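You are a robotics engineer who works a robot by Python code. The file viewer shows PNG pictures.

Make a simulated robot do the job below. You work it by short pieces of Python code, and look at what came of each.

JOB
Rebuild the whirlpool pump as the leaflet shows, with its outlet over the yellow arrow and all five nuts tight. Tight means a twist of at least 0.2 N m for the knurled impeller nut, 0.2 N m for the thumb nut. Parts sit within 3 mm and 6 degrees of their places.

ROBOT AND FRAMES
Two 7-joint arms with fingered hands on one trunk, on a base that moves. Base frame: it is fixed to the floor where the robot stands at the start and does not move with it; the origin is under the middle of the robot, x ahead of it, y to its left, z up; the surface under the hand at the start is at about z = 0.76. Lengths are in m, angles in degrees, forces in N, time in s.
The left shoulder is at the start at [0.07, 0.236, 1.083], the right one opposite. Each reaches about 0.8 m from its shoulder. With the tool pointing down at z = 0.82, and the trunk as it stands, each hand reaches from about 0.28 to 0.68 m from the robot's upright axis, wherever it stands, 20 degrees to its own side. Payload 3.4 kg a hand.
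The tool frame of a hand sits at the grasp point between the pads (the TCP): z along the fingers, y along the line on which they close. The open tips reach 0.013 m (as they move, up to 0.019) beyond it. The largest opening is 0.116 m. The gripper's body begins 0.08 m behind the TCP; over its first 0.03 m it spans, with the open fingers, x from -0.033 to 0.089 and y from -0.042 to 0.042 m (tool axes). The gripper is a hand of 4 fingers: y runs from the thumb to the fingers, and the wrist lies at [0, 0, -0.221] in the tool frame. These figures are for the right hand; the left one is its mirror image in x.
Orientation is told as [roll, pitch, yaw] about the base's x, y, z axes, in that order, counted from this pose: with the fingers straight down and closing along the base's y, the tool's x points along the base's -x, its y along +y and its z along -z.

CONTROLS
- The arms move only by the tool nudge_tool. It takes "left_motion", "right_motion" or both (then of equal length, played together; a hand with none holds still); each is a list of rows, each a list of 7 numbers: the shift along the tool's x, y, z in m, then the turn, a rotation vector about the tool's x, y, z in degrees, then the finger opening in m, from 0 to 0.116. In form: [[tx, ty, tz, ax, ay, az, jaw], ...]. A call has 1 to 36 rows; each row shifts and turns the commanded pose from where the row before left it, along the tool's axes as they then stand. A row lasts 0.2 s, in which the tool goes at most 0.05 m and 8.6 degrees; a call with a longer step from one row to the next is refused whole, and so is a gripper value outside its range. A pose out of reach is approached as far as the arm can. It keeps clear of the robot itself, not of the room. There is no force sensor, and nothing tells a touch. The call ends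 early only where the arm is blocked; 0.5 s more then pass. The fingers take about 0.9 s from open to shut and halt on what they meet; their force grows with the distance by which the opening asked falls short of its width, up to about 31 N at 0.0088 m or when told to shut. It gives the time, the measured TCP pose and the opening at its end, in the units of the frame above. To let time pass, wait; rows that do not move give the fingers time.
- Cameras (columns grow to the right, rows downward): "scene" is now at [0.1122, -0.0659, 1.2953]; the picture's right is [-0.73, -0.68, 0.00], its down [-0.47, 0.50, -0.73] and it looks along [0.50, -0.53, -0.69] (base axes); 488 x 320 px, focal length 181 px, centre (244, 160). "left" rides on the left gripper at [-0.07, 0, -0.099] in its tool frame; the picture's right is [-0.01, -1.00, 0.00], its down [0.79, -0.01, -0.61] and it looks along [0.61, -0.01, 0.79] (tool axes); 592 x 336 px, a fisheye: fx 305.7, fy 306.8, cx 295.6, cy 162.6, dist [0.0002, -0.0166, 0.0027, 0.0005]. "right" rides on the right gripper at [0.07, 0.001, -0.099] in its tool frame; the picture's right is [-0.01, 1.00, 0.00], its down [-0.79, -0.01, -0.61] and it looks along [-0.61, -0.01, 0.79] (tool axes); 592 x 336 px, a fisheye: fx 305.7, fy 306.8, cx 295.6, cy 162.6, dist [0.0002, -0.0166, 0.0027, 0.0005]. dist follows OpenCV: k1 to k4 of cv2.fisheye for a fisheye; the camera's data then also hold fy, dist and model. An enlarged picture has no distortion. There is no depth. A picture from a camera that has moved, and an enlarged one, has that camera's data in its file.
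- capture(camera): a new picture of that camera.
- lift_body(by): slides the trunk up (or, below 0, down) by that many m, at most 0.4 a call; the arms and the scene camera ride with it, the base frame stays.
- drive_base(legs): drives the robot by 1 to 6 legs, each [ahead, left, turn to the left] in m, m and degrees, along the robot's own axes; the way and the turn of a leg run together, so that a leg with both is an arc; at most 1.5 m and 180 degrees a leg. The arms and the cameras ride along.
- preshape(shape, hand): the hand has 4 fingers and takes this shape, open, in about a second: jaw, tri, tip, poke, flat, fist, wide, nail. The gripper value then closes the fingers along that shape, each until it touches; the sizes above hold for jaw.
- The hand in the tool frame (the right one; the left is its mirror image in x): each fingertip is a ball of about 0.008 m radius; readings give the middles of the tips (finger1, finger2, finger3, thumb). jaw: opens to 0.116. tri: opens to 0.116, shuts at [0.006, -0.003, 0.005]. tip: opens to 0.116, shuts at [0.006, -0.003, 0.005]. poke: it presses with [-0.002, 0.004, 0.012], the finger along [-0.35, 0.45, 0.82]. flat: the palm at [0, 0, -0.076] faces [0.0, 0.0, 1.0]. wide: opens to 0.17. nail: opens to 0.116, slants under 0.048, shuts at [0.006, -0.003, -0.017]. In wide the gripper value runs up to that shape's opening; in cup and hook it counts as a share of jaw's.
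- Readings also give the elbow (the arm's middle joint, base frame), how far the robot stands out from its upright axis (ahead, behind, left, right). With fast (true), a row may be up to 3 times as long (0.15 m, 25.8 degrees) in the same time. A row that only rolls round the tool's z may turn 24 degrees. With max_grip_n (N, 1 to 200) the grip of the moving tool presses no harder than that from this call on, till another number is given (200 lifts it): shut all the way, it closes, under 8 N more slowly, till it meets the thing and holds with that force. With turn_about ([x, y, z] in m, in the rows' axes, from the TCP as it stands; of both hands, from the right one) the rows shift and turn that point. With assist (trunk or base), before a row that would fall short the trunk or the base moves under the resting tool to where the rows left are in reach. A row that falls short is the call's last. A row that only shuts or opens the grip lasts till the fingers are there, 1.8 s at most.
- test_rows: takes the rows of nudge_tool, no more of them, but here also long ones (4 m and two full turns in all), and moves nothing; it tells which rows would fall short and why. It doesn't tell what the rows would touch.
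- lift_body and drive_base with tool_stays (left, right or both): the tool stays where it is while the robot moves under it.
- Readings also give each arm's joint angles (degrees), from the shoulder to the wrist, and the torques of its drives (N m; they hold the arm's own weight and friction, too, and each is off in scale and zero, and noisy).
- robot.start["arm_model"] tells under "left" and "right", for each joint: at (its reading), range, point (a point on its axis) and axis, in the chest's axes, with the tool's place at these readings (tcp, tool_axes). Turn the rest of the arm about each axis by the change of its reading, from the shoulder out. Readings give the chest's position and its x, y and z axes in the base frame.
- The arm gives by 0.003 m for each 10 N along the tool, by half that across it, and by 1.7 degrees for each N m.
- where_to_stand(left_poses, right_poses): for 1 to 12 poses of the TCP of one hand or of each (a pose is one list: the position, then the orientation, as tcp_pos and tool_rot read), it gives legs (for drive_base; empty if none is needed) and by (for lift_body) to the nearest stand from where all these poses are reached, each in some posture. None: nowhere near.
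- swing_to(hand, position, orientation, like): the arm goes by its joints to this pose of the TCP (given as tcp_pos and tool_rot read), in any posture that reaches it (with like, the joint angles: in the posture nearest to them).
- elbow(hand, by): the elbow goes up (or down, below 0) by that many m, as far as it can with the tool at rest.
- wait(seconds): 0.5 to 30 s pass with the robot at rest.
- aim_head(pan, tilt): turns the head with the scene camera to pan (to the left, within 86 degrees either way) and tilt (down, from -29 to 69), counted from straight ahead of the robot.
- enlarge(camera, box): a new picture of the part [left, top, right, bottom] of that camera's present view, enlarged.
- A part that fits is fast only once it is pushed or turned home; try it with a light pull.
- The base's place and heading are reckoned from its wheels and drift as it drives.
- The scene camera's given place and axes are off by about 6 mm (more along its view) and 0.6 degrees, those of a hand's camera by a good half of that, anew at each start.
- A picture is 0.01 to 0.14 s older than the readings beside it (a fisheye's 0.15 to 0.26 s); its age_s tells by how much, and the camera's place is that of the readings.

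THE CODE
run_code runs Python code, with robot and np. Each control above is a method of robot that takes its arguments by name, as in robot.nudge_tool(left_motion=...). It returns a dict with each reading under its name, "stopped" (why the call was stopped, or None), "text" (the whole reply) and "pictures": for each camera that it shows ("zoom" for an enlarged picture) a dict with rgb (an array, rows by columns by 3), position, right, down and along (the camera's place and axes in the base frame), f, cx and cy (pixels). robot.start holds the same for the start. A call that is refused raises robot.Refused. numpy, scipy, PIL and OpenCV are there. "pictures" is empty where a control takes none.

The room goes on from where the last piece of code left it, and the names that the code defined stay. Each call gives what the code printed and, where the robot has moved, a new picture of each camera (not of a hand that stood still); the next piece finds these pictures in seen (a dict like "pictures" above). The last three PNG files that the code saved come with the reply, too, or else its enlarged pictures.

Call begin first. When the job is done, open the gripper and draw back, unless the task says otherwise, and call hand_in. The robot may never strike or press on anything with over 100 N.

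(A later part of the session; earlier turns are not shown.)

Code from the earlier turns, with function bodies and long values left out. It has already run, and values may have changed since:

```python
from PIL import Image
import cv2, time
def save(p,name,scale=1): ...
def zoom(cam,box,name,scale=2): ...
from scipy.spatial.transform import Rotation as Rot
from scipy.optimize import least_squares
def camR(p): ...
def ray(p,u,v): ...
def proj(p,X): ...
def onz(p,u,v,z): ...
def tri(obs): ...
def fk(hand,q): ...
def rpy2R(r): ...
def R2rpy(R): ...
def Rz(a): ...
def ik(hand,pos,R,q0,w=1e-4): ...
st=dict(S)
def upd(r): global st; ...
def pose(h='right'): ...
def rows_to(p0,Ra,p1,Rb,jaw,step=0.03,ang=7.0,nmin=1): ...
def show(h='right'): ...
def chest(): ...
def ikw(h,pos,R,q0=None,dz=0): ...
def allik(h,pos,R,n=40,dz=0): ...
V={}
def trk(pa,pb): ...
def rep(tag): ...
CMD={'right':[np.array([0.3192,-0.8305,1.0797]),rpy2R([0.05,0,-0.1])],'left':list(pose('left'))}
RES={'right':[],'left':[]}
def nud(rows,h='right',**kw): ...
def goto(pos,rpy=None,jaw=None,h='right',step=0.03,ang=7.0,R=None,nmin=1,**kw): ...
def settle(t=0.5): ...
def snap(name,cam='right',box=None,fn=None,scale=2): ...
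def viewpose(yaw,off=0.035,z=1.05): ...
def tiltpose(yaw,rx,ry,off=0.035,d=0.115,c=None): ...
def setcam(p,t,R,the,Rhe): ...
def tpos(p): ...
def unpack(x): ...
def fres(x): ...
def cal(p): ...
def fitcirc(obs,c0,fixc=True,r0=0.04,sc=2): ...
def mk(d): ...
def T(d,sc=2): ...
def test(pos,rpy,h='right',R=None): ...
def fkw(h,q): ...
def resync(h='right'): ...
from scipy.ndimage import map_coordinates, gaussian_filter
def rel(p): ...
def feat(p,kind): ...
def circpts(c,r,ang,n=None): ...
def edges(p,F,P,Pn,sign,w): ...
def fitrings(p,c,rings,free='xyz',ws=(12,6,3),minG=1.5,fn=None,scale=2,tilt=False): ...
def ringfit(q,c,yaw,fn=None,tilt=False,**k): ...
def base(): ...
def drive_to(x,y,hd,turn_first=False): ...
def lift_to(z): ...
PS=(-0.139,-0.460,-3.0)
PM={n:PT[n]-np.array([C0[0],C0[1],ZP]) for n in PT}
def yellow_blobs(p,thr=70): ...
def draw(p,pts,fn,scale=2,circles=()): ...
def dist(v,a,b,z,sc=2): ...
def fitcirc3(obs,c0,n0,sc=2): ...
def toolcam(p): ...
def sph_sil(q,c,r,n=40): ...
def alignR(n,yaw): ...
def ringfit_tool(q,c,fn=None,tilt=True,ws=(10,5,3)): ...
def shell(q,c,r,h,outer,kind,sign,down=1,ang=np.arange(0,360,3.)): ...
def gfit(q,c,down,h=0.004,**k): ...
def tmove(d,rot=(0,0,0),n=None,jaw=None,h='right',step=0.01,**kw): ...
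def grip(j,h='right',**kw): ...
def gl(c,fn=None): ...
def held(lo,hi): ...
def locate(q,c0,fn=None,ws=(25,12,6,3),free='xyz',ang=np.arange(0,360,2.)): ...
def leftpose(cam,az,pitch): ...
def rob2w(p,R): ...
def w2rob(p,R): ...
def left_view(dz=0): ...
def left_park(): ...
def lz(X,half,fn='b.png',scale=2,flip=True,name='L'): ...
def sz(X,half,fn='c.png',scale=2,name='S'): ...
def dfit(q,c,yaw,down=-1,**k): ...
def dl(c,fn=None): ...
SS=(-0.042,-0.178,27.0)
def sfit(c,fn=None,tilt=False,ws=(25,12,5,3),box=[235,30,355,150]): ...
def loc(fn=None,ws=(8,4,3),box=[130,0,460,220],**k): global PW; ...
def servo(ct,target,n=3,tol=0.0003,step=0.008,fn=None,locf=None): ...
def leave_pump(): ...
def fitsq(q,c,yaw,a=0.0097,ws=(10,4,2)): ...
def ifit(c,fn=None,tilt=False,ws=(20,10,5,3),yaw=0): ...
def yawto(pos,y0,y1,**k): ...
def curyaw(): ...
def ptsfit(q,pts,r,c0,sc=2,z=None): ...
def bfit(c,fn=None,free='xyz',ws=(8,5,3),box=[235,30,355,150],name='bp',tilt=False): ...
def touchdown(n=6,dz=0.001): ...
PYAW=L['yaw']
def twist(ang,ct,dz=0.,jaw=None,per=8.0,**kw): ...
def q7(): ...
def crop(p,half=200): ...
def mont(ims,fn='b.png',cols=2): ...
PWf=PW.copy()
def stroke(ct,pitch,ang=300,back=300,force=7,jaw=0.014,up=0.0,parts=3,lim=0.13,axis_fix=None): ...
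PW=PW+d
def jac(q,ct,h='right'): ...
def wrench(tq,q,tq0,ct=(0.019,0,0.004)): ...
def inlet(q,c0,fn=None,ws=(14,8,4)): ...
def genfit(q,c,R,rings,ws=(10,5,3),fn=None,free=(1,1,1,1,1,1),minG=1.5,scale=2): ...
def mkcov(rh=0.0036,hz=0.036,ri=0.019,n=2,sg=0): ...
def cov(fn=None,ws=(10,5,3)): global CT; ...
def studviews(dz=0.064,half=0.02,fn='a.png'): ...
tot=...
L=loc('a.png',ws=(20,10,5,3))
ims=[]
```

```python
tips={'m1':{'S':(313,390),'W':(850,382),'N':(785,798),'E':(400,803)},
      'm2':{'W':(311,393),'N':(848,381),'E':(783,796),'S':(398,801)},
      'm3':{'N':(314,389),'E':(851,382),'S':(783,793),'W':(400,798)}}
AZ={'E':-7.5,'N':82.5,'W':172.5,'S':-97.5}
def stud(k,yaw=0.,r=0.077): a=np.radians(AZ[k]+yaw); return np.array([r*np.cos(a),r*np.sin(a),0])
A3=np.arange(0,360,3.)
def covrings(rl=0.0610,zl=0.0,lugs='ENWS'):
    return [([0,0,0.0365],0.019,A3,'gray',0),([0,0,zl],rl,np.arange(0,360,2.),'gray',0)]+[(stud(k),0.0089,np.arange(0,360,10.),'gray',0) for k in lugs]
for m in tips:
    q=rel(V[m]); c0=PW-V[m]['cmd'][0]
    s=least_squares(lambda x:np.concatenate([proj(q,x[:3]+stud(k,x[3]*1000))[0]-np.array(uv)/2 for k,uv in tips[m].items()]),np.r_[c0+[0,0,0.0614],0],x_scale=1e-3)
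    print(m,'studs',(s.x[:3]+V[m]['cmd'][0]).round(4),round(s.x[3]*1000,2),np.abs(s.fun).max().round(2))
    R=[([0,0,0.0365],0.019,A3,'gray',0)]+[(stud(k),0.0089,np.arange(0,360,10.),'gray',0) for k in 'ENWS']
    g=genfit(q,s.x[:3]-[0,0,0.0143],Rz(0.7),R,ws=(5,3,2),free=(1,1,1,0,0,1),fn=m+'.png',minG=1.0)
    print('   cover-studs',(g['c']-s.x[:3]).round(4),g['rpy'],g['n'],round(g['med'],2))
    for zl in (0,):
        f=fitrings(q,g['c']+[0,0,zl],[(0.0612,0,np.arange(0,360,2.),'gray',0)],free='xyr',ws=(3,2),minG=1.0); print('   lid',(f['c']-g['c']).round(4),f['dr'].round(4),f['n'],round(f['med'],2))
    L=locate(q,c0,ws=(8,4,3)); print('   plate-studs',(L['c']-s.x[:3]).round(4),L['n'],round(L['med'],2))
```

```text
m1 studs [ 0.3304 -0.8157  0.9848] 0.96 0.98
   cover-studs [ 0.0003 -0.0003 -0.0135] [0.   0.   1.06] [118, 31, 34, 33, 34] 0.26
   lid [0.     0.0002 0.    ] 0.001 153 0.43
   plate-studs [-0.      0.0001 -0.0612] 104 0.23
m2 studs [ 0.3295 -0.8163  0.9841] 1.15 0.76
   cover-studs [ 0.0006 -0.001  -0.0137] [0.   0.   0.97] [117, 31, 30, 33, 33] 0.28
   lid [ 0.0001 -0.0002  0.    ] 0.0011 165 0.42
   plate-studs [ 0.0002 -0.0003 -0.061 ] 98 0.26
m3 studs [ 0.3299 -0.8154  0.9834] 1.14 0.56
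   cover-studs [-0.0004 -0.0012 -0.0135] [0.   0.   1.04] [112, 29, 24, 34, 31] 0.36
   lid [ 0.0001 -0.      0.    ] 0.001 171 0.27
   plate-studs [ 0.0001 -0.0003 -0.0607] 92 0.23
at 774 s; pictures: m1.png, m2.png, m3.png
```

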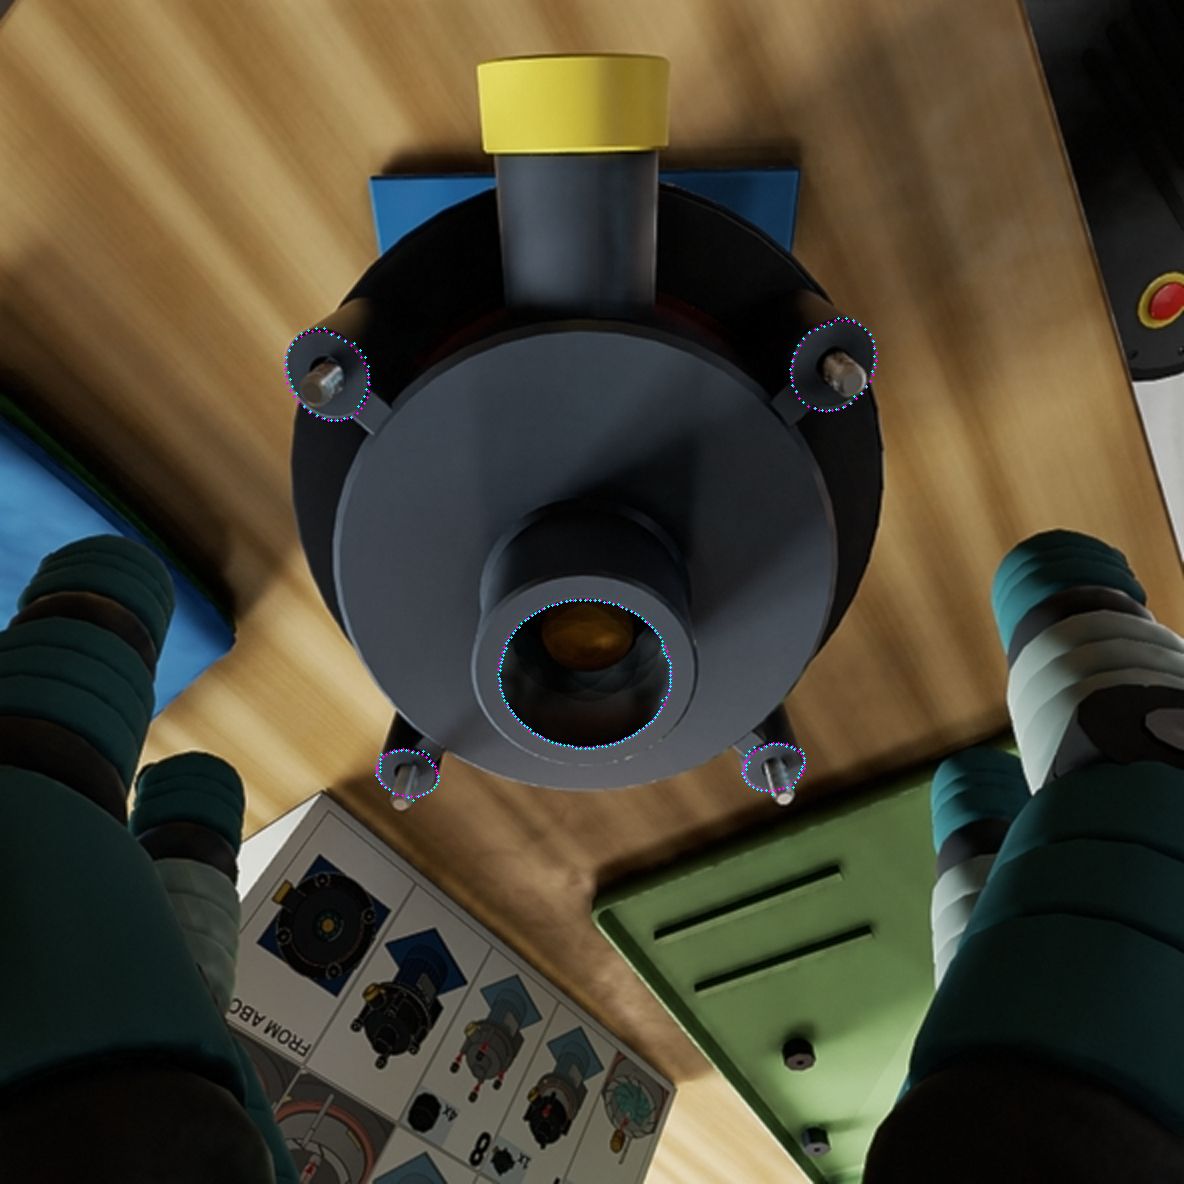

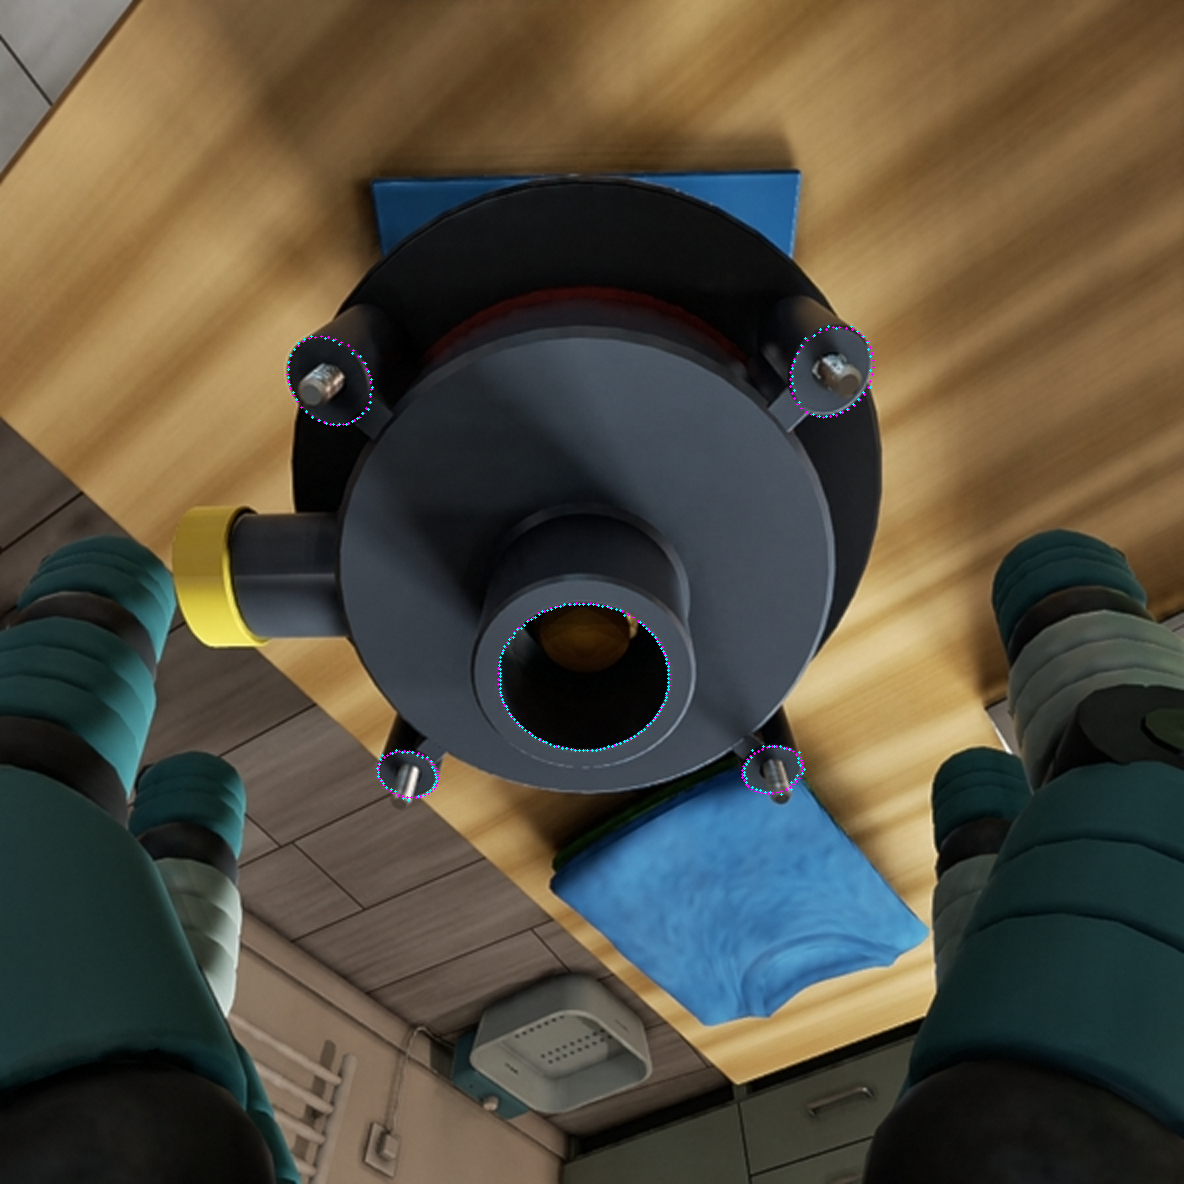

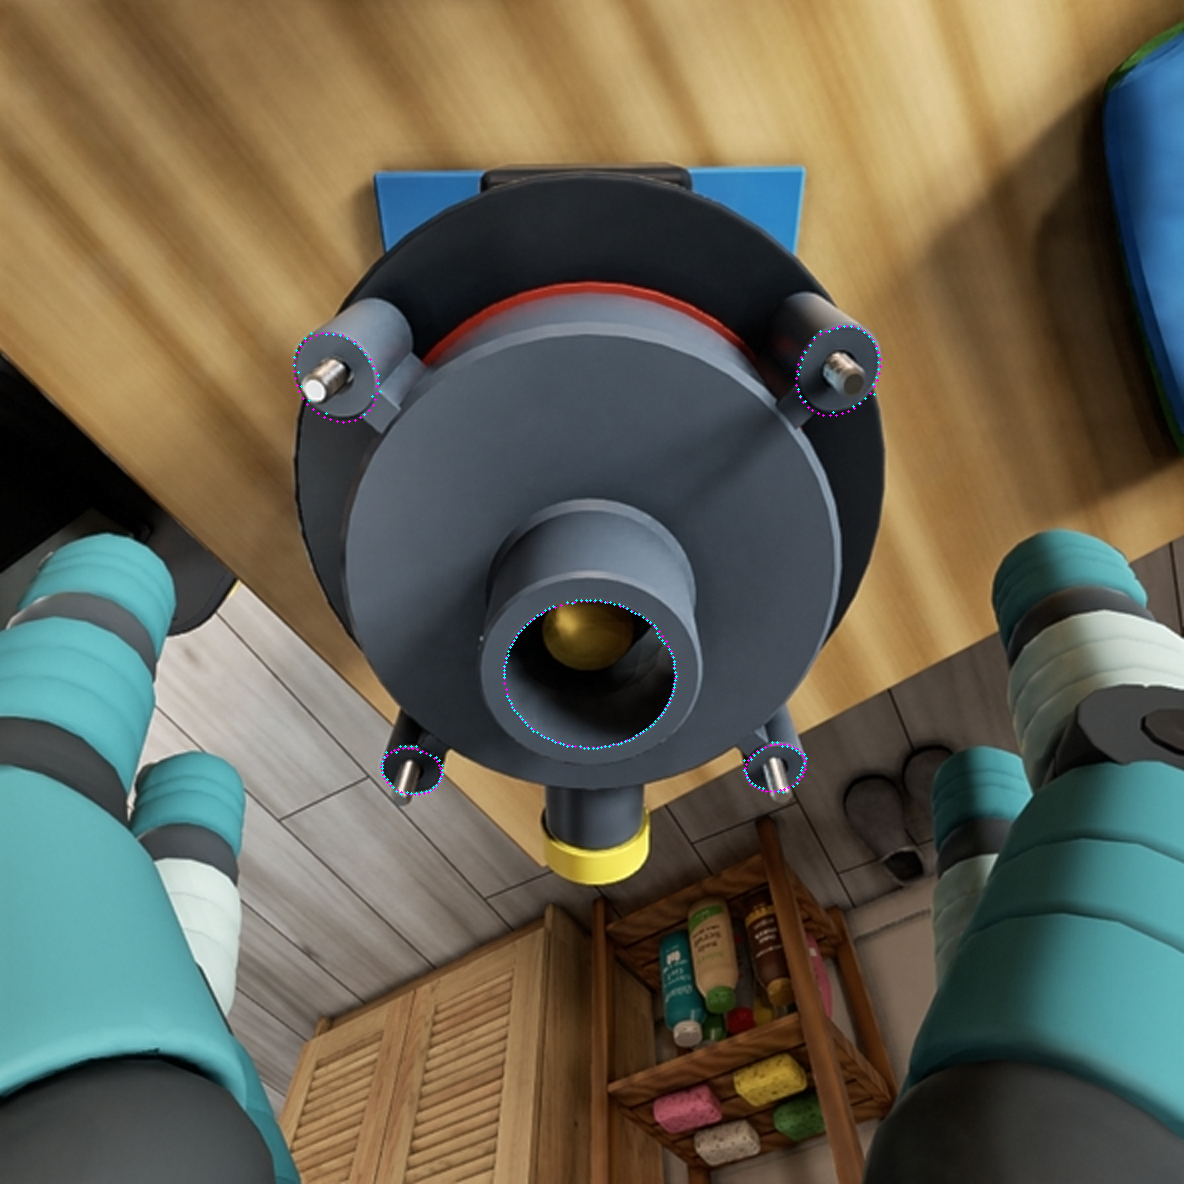

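```python
goto(CMD['right'][0]+[0,0,0.03]); goto([0.35,-0.80,1.09],-35,jaw=0.05); left_park()
drive_to(*SS); show('right')
goto([0.60,-0.37,1.07],-10); lift_to(1.09); settle(); show('right')
ND=np.array([0.6235,-0.3732,0.784])
goto(ND*[1,1,0]+[0.019,-0.003,0.86],-10); settle(); show('right')
p=snap('d1',box=[200,0,400,170],fn='a.png')
```

```text
base [-0.0438 -0.171  28.    ]
t 784.8 right [0.5493, -0.2115, 1.0904] [0.1, 0.1, -3.6] open 0.0494 q [80.2, 55.8, -65.4, 91.4, 84.7, -106.5, -24.9] tq [10.92, 0.76, 5.98, -0.23, 0.01, 0.07, -0.03] elb [0.3829, -0.4551, 1.228]
t 789.3 right [0.6004, -0.3696, 0.9146] [0.1, 0.1, -9.9] open 0.0494 q [76.3, 72.7, -64.7, 82.7, 84.4, -101.4, -43.7] tq [9.13, 2.44, 6.02, -0.12, 0.01, 0.03, -0.04] elb [0.3456, -0.5252, 1.0806]
t 791.6 right [0.6428, -0.3756, 0.8572] [0.1, 0.1, -9.9] open 0.0494 q [72.9, 65.2, -66.4, 67.5, 80.5, -94.4, -51.7] tq [10.49, 2.8, 5.69, -0.01, -0.01, 0.01, -0.04] elb [0.3609, -0.4976, 1.0642]
at 792 s; pictures: scene, right, left, a.png
```

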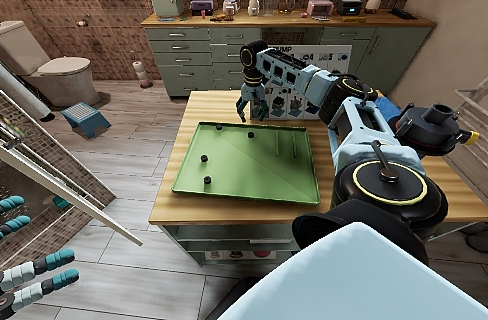

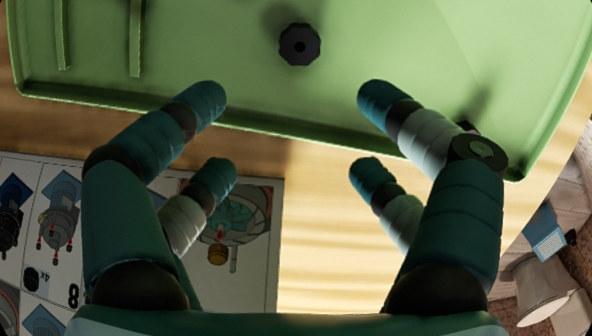

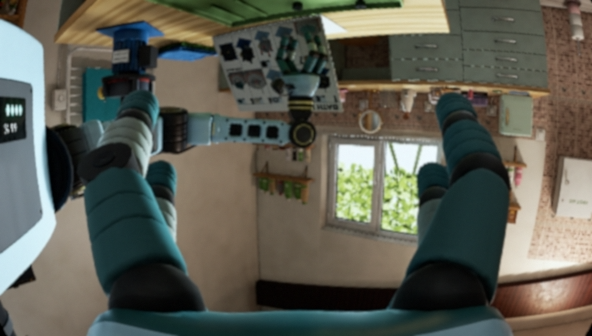

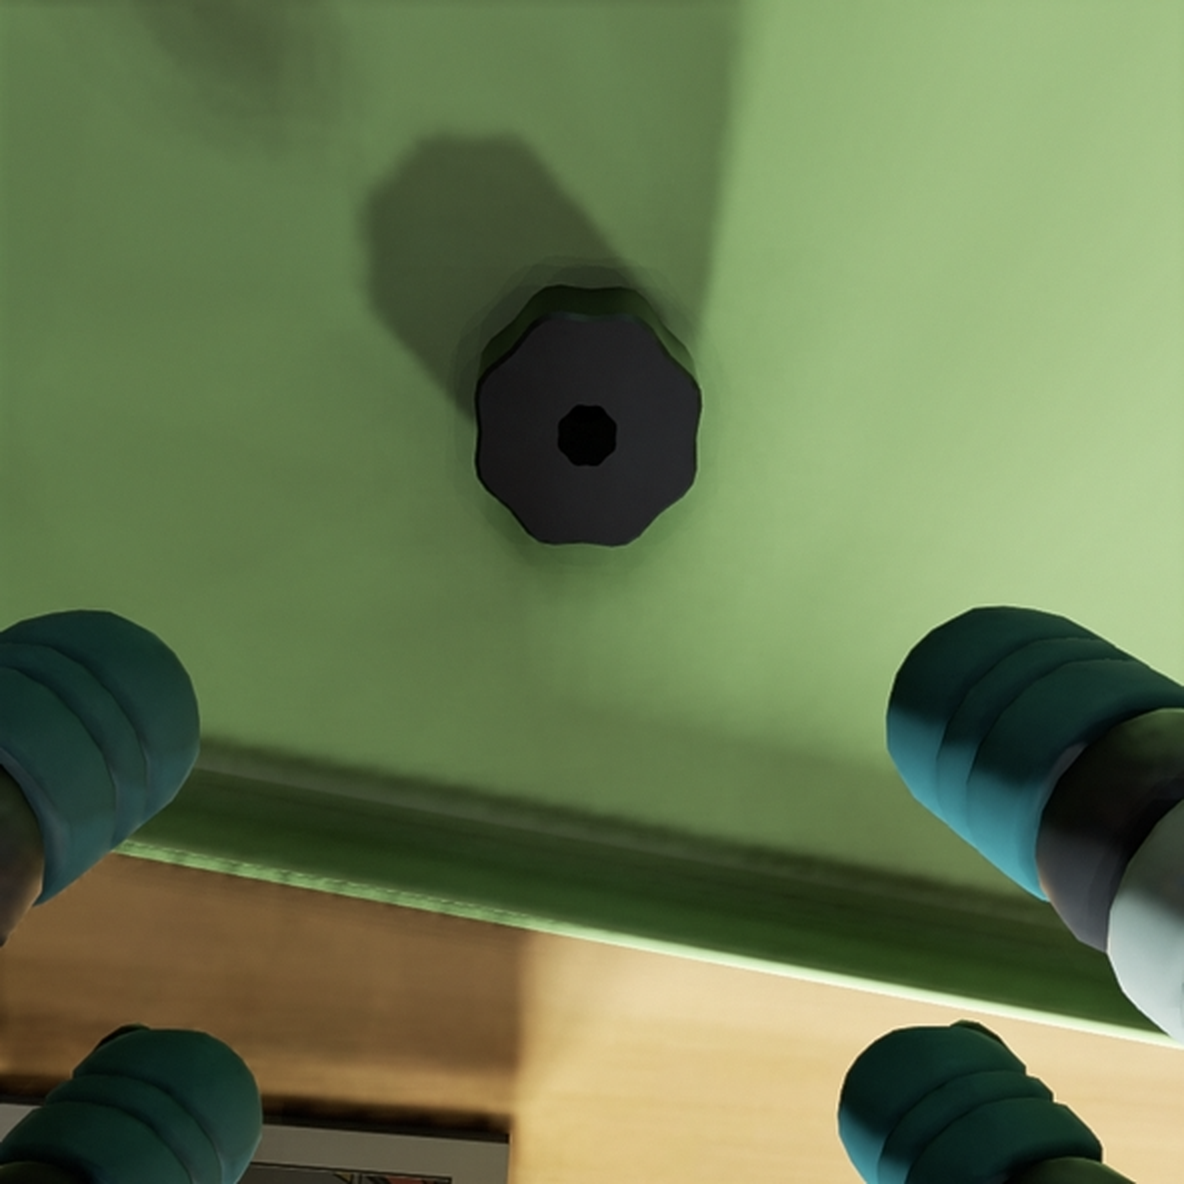

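```python
goto([0.595,-0.37,0.825],-10); settle(); show('right')
p=snap('d2',box=[220,70,380,230],fn='a.png')
```

```text
t 793.0 right [0.5955, -0.3697, 0.8246] [-0.1, -0.2, -10.3] open 0.0499 q [65.0, 73.9, -66.9, 84.5, 83.2, -88.2, -42.4] tq [9.07, 3.57, 6.37, -0.44, 0.0, 0.01, -0.02] elb [0.3336, -0.5313, 1.0606]
at 793 s; pictures: scene, right, a.png
```

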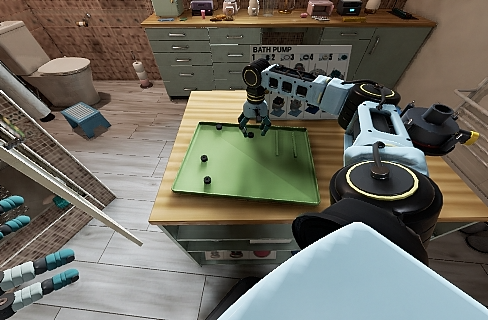

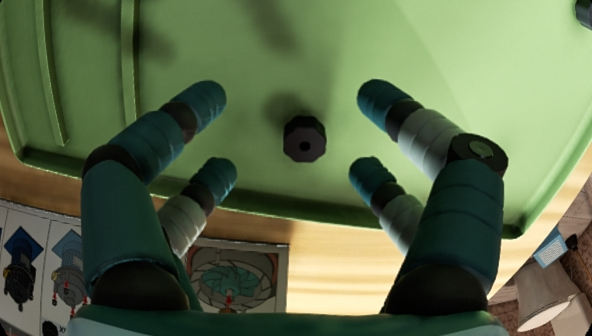

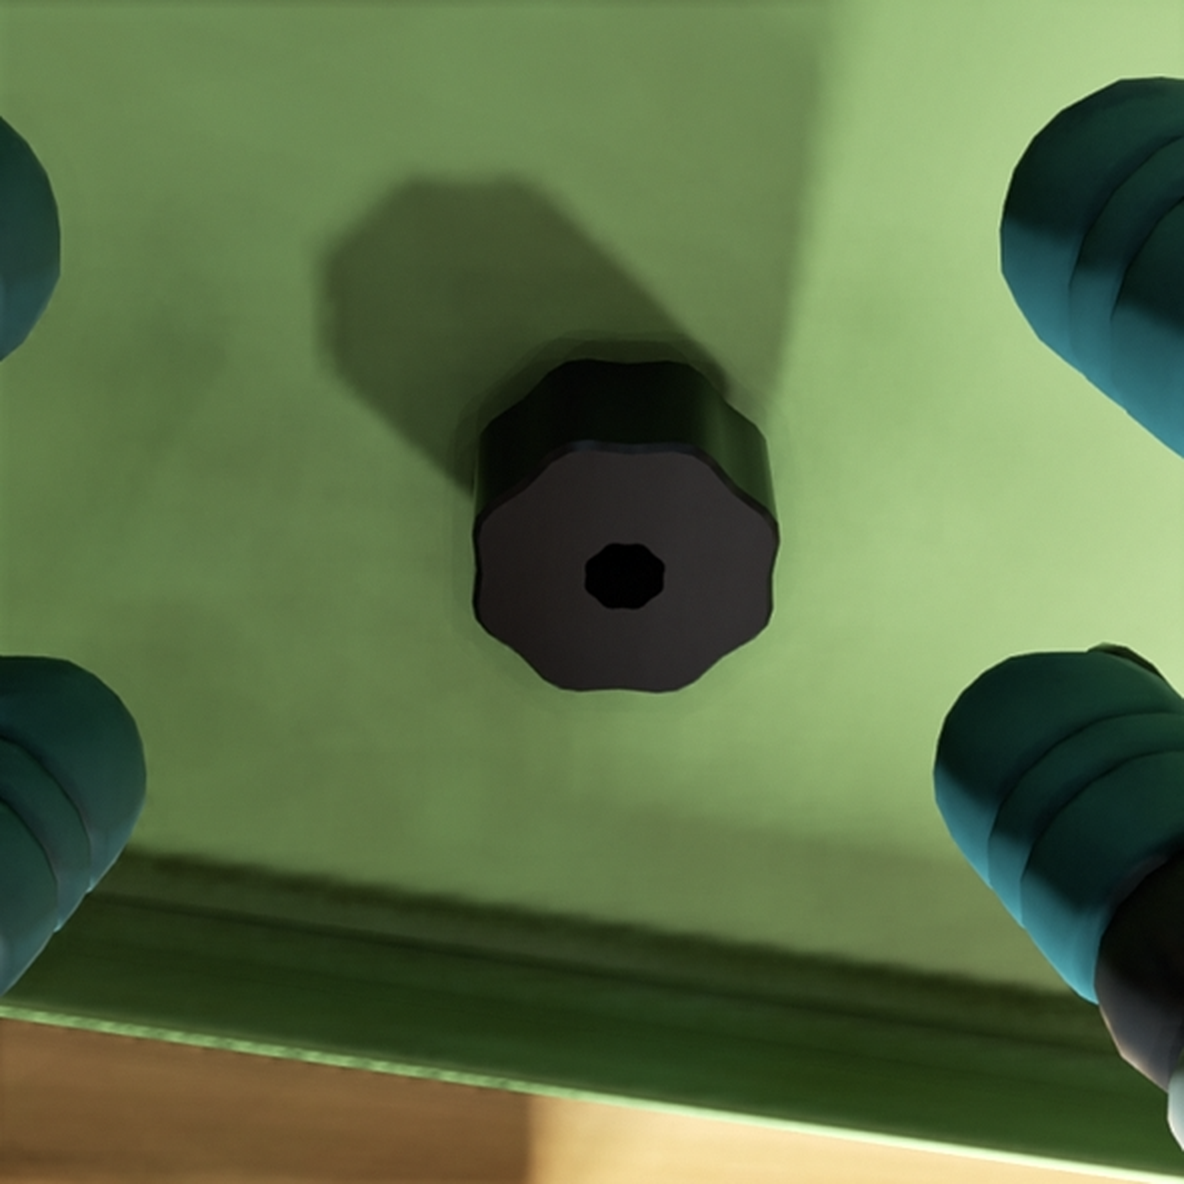

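```python
VC={k:cal(V[k]) for k in ('d1','d2')}
X,e=T({'d1':(587,435),'d2':(625,576)}); print(X,e)
for k,pts in (('d2',[(573,690),(670,692),(772,617),(779,537),(697,447),(577,442),(475,522),(474,608),(622,689),(773,578),(637,443),(475,568)]),('d1',[(545,545),(620,546),(697,474),(703,400),(476,395),(476,468),(583,543),(697,437),(477,432)])):
    P=np.array([onz(VC[k],u/2,v/2,X[2])-X for u,v in pts]); print(k,np.hypot(P[:,0],P[:,1]).round(4),np.degrees(np.arctan2(P[:,1],P[:,0])).round(1))
# height: bottom near edge
for h in (0.014,0.016,0.018):
    print(h,[np.hypot(*(onz(VC['d2'],u/2,v/2,X[2]-h)-X)[:2]).round(4) for u,v in ((583,359),(683,363),(633,363))],[np.hypot(*(onz(VC['d1'],u/2,v/2,X[2]-h)-X)[:2]).round(4) for u,v in ((556,285),(630,288))])
print('hole',[np.hypot(*(onz(VC['d2'],u/2,v/2,X[2])-X)[:2]).round(4) for u,v in ((585,576),(664,576))])
```

```text
[ 0.6256 -0.3688  0.7829] 0.0
d2 [0.0124 0.0125 0.0127 0.0127 0.0132 0.0132 0.0131 0.0127 0.0116 0.0119 0.0125 0.0122] [ -30.5    7.8   60.7   96.6  145.7 -173.2 -124.   -86.1  -11.1   78.4  166.3 -104.3]
d1 [0.013  0.0128 0.013  0.013  0.0126 0.0127 0.0119 0.0121 0.012 ] [ -31.3    7.4   60.8   95.9 -119.6  -84.2  -11.8   78.6 -101.9]
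0.014 [np.float64(0.0125), np.float64(0.0126), np.float64(0.0117)] [np.float64(0.0126), np.float64(0.0128)]
0.016 [np.float64(0.0114), np.float64(0.0117), np.float64(0.0106)] [np.float64(0.0122), np.float64(0.0125)]
0.018 [np.float64(0.0104), np.float64(0.0107), np.float64(0.0095)] [np.float64(0.0119), np.float64(0.0122)]
hole [np.float64(0.0033), np.float64(0.0031)]
at 793 s; pictures: none, as the robot has not moved
```

```python
def lob(c,R,r,a,dz,ang):
    t=np.radians(ang); rr=r-a*np.cos(8*t); return c+np.stack([rr*np.cos(t),rr*np.sin(t),0*t+dz],1)@R.T    # valleys on the part's x and y axes
NH=0.014
def nutfit(q,c,R,ws=(10,5,3),free=(1,1,1,0,0,1),fn=None,skip=0,bottom=True,scale=2):
    F=gaussian_filter(np.log(q['rgb'].astype(np.float32).mean(2)+6),0.9)*40; free=np.array(free,bool)
    def mod(x):
        y=np.zeros(6); y[free]=x; return c+y[:3],R@Rot.from_rotvec(y[3:]*80).as_matrix()
    for w in ws:
        v=R.T@(c-np.array(q['position'])); a0=np.degrees(np.arctan2(v[1],v[0]))
        lim=80-skip
        C=[(0.0124,0.0005,-0.0002,a0+np.arange(-lim,lim+1,2.)),(0.0032,0.00013,0,np.arange(0,360,6.))]
        if bottom: C.append((0.0124,0.0005,-NH,a0+180+np.arange(-50,51,3.)))
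        E=[]
        for r,a,dz,ang in C:
            uv=proj(q,lob(c,R,r,a,dz,ang)); t=proj(q,lob(c,R,r,a,dz,ang+0.5))-uv
            nr=np.stack([t[:,1],-t[:,0]],1); nr/=np.linalg.norm(nr,axis=1)[:,None]; nr*=np.sign((nr*(proj(q,lob(c,R,r*1.02,a,dz,ang))-uv)).sum(1))[:,None]
            s=np.arange(-w,w+0.01,0.25); Q=uv[:,None,:]+s[None,:,None]*nr[:,None,:]
            g=np.gradient(map_coordinates(F,[Q[...,1]-0.5,Q[...,0]-0.5],order=1,mode='nearest'),axis=1)*4
            if r>0.01 and not bottom: g=np.abs(g)
            i=g.argmax(1); e=uv+s[i][:,None]*nr; ok=(i>0)&(i<len(s)-1)&(g.max(1)>2); E.append((r,a,dz,ang[ok],e[ok],nr[ok]))
        def f(x):
            cc,RR=mod(x); return np.concatenate([((proj(q,lob(cc,RR,r,a,dz,an))-e)*nr).sum(1) for r,a,dz,an,e,nr in E if len(an)])
        s_=least_squares(f,np.zeros(free.sum()),loss='cauchy',f_scale=max(0.7,w/5),x_scale=1e-3); c,R=mod(s_.x)
    if fn:
        im=cv2.resize(q['rgb'],None,fx=scale,fy=scale,interpolation=cv2.INTER_CUBIC); im=(255*(im/255.)**0.6).astype(np.uint8)
        for r,a,dz,an,e,nr in E:
            for u in proj(q,lob(c,R,r,a,dz,np.arange(0,360,4. if r>0.01 else 15))): cv2.circle(im,tuple(np.round(u*scale).astype(int).tolist()),1,(255,0,255),-1)
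            for u in e: cv2.circle(im,tuple(np.round(u*scale).astype(int).tolist()),1,(0,255,255),-1)
        Image.fromarray(im).save(fn)
    return dict(c=c,R=R,rpy=Rot.from_matrix(R).as_euler('xyz',degrees=True).round(2),n=[len(e[3]) for e in E],med=round(float(np.median(np.abs(s_.fun))),2))
def pr(g): print({k:(v.round(4) if k=='c' else v) for k,v in g.items() if k!='R'})
for k in ('d1','d2'):
    g=nutfit(VC[k],X,Rz(-12),bottom=False); pr(g)
    g=nutfit(VC[k],X,Rz(-12)); pr(g)
yaw=-12.
def tcp_for(P,yaw,px=0.019): return np.array(P)-rpy2R([0,0,yaw])@np.array([px,0,0])
goto(tcp_for(X,yaw)+[0,0,0.025],yaw,jaw=0.038,step=0.015); settle(); show('right')
p=snap('d3',box=[225,10,365,150]); q=rel(p); g=nutfit(q,X-CMD['right'][0],Rz(-12),ws=(20,10,5,3),fn='a.png'); pr(g); print(g['c']-pose()[1]@[0.019,0,0])
```

```text
{'c': array([ 0.6258, -0.3688,  0.7825]), 'rpy': array([  0.  ,   0.  , -12.07]), 'n': [81, 60], 'med': 0.23}
{'c': array([ 0.6257, -0.3687,  0.7827]), 'rpy': array([  0.  ,   0.  , -12.24]), 'n': [81, 60, 34], 'med': 0.23}
{'c': array([ 0.6266, -0.369 ,  0.7814]), 'rpy': array([  0.  ,   0.  , -11.75]), 'n': [81, 60], 'med': 0.25}
{'c': array([ 0.6267, -0.369 ,  0.7813]), 'rpy': array([  0.  ,   0.  , -11.89]), 'n': [81, 60, 34], 'med': 0.27}
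t 794.9 right [0.645, -0.3726, 0.8072] [-0.1, -0.2, -12.1] open 0.0378 q [67.1, 63.3, -66.9, 65.2, 79.6, -87.8, -50.1] tq [10.27, 4.27, 5.53, 0.2, 0.02, 0.03, 0.0] elb [0.362, -0.4892, 1.0491]
{'c': array([-0.0197,  0.0047, -0.0245]), 'rpy': array([  0.  ,   0.  , -12.14]), 'n': [79, 60, 29], 'med': 0.29}
[-0.0012  0.0007 -0.0245]
at 795 s; pictures: scene, right, a.png
```

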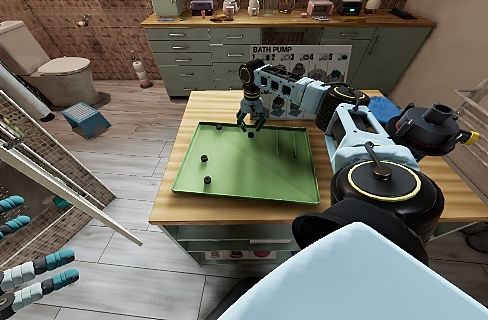

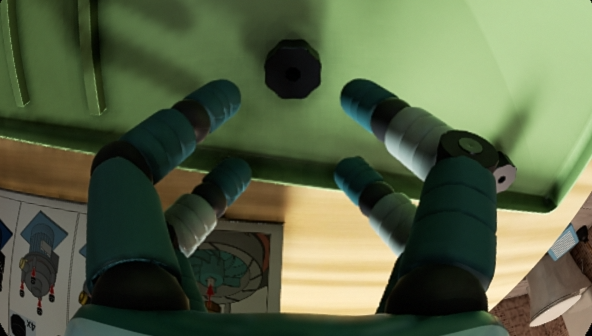

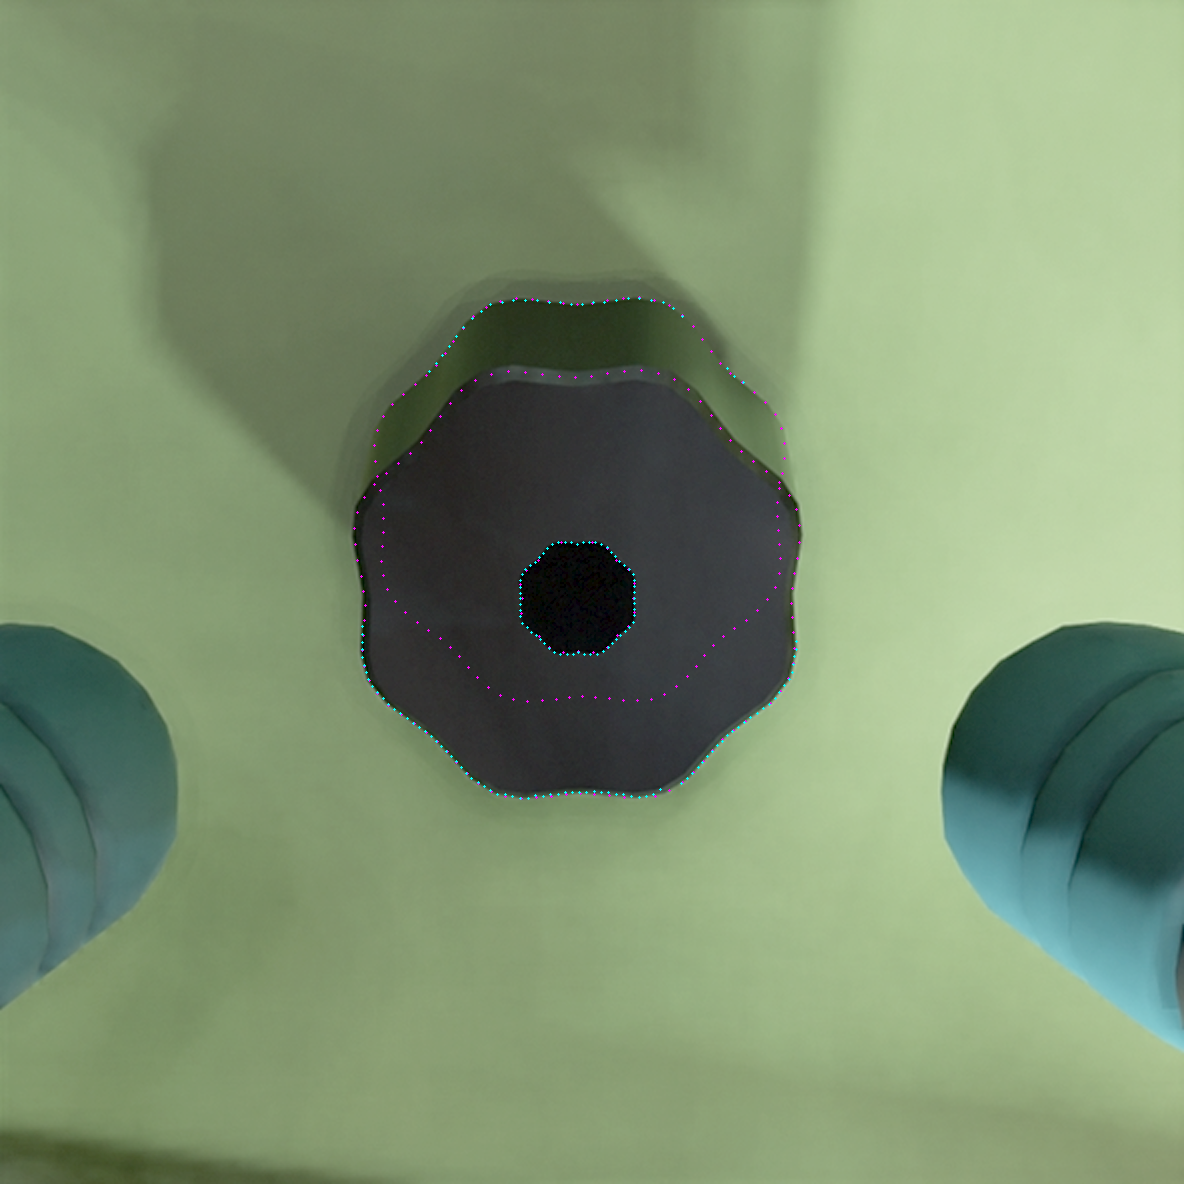

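```python
def nut_servo(px,dz,Rn,Xn,n=2,box=None,fn=None,ws=(16,8,4,3)):
    """put tool point (px,0,0) dz above the nut's top centre"""
    for i in range(n+1):
        box_=box or ([225,20,365,160] if px>0 else [225,105,365,245])
        q=rel(snap('nn',box=box_)); g=nutfit(q,Xn-CMD['right'][0],Rn,ws=ws,fn=fn); Xn=g['c']+CMD['right'][0]; Rn=g['R']
        e=g['c']+[0,0,dz]-pose()[1]@[px,0,0]; print(' e',(e*1000).round(2),'rel yaw',round(g['rpy'][2]-curyaw(),1),g['n'],g['med'],st['right_joint torques'][:3])
        if i==n or (np.abs(e[:2]).max()<0.0004 and abs(e[2])<0.0006): break
        goto(CMD['right'][0]+e,step=0.005,nmin=2); settle()
    return Xn,Rn
Xn=g['c']+CMD['right'][0]
goto(tcp_for(Xn,yaw)+[0,0,0.004],step=0.008); settle()
Xn,Rn=nut_servo(0.019,0.0006,Rz(-12),Xn,n=3)
grip(0.02,max_grip_n=6); settle(1.0); show('right')
goto(CMD['right'][0]+[0,0,0.03],step=0.006); settle(); show('right'); print(st['right_fingertips'])
NT=(np.array([0.019,0,0.0006]),np.diag([-1.,1,-1]))
def nut_in_hand(px=0.019,fn=None,ws=(12,6,3),free=(1,1,1,1,1,1),bottom=True):
    global NT
    q=toolcam(snap('nh',box=[235,35,355,155] if px>0 else [235,115,355,235])); g=nutfit(q,NT[0],NT[1],ws=ws,free=free,fn=fn,skip=10,bottom=bottom); NT=(g['c'],g['R'])
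    print('nut in tool',g['c'].round(4),'axis',np.degrees(-g['R'][:2,2]).round(2),'turn',round(np.degrees(np.arctan2(g['R'][1,0],-g['R'][0,0])),1),g['n'],g['med']); return g
g=nut_in_hand(fn='a.png')
sz(Xn+[0,0,0.025],0.05,'b.png')
```

```text
e [-0.13 -0.37 -4.12] rel yaw -0.4 [80, 60, 34] 0.7 [10.43, 4.93, 5.47]
 e [0.13 0.   0.51] rel yaw -0.6 [81, 60, 34] 0.7 [10.7, 4.42, 5.45]
opening 0.0218 [[0.0192, 0.0191, 0.0037], [-0.019, 0.0119, 0.0018], [-0.019, -0.0098, 0.0022], [0.0184, -0.0185, 0.0036]]
t 800.6 right [0.6447, -0.3724, 0.783] [-0.1, -0.2, -12.1] open 0.0218 q [64.5, 62.4, -67.2, 64.0, 79.4, -84.6, -50.4] tq [10.67, 4.27, 5.6, -0.17, 0.0, 0.0, -0.03] elb [0.3627, -0.4887, 1.0362]
t 802.7 right [0.6439, -0.3724, 0.8123] [-0.1, -0.2, -12.1] open 0.0218 q [67.0, 63.6, -65.9, 65.9, 79.3, -88.7, -49.8] tq [10.21, 3.74, 5.6, -0.2, 0.03, 0.01, -0.01] elb [0.3622, -0.4903, 1.0453]
[[0.0192, 0.0191, 0.0037], [-0.019, 0.0119, 0.0018], [-0.019, -0.0098, 0.0022], [0.0184, -0.0185, 0.0036]]
nut in tool [ 0.0191  0.0002 -0.0002] axis [ 0.32 -1.01] turn -0.4 [70, 59, 34] 0.6
at 803 s; pictures: scene, right, a.png, b.png
```

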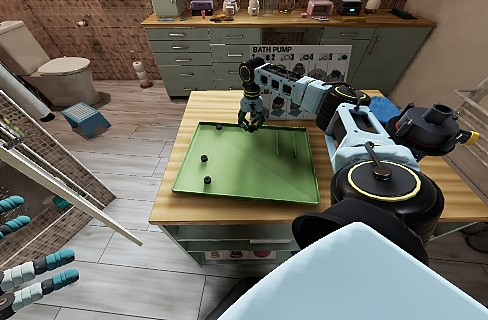

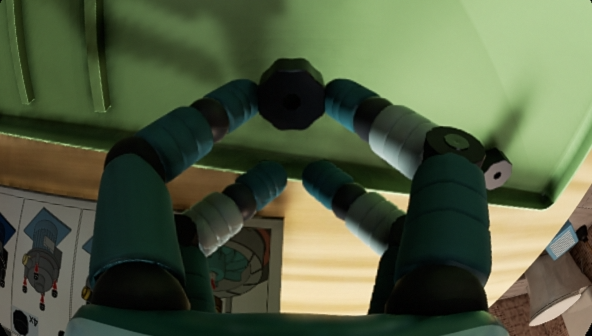

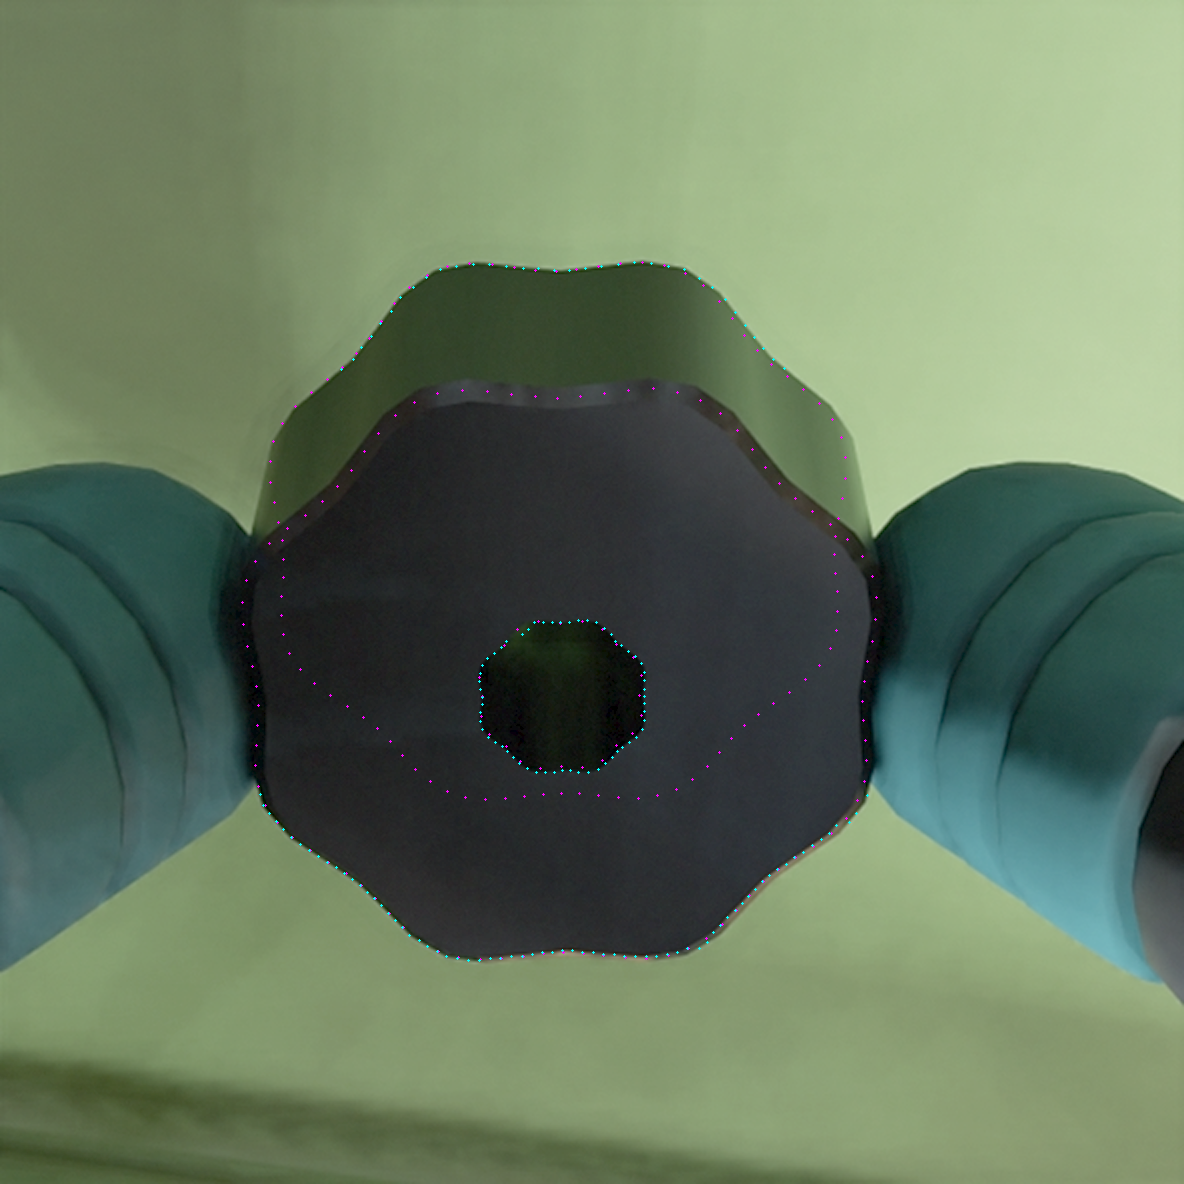

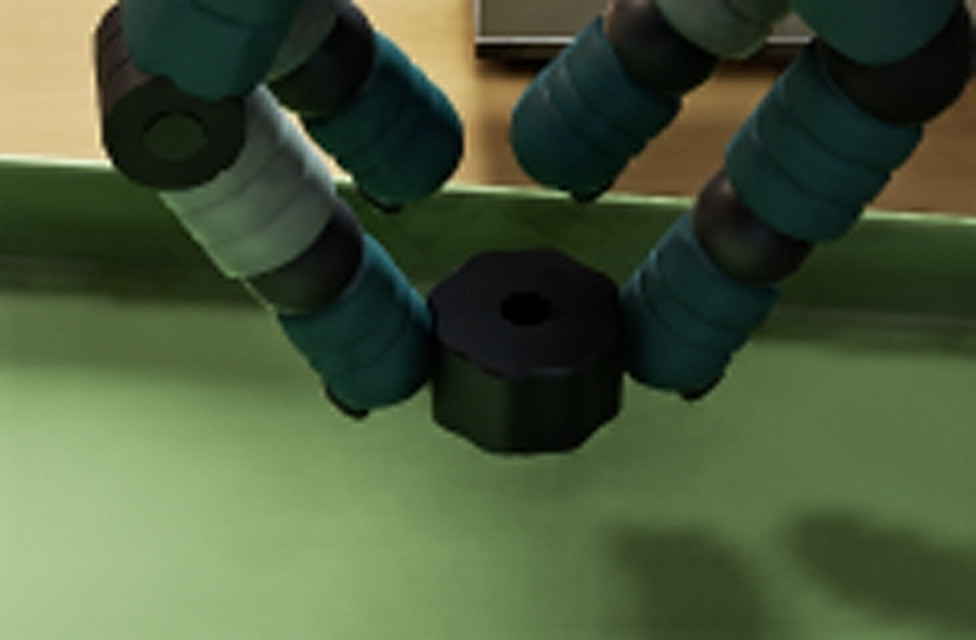

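```python
def to_pump():
    goto(CMD['right'][0]*[1,1,0]+[0,0,0.90],step=0.02)
    b=base(); p=np.array([b[0],b[1],0])+Rz(b[2])@np.array([0.52,-0.25,0]); goto(p+[0,0,st['chest position'][2]-0.155],b[2]-30,step=0.025)
    lift_to(1.24); drive_to(*PS); show('right')
    goto([0.315,-0.80,1.10],-45,step=0.025); settle()
def covloc(fn=None,box=[120,0,470,230],ws=(20,10,5,3),lugs='ENWS'):
    global PW,PYAW
    q=rel(snap('q1',box=box)); L=locate(q,PW-CMD['right'][0],ws=ws); PW=L['c']+CMD['right'][0]
    R=[(stud(k),0.0089,np.arange(0,360,10.),'gray',0) for k in lugs]+[([0,0,0],0.0622,np.arange(0,360,3.),'gray',0)]
    g=genfit(q,L['c']+[0,-0.0008,0.0475],Rz(PYAW),R,ws=(6,4,2),free=(1,1,1,0,0,1),fn=fn,minG=1.0); PYAW=g['rpy'][2]
    print('PW',PW.round(4),L['n'],round(L['med'],2),'cover-plate',(g['c']-L['c']).round(4),'yaw',PYAW,g['n'],round(g['med'],2))
PYAW=1.05
to_pump(); covloc('a.png'); g=nut_in_hand(bottom=False,free=(1,1,1,0,0,1))
```

```text
base [-0.1355 -0.4645 -3.3   ]
t 814.7 right [0.3676, -0.7401, 1.0895] [0.0, -0.3, -33.5] open 0.0213 q [83.3, 46.0, -68.5, 88.4, 84.3, -106.3, -19.2] tq [11.97, 0.3, 5.99, -0.43, 0.0, -0.02, -0.02] elb [0.1148, -0.891, 1.2287]
PW [ 0.3348 -0.8181  0.9288] 101 0.87 cover-plate [ 0.0002 -0.0002  0.0399] yaw 1.23 [34, 30, 34, 25, 98] 0.52
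nut in tool [ 0.02   -0.0005 -0.0015] axis [ 0.32 -1.01] turn 1.8 [35, 16] 0.95
at 817 s; pictures: scene, right, left, a.png
```

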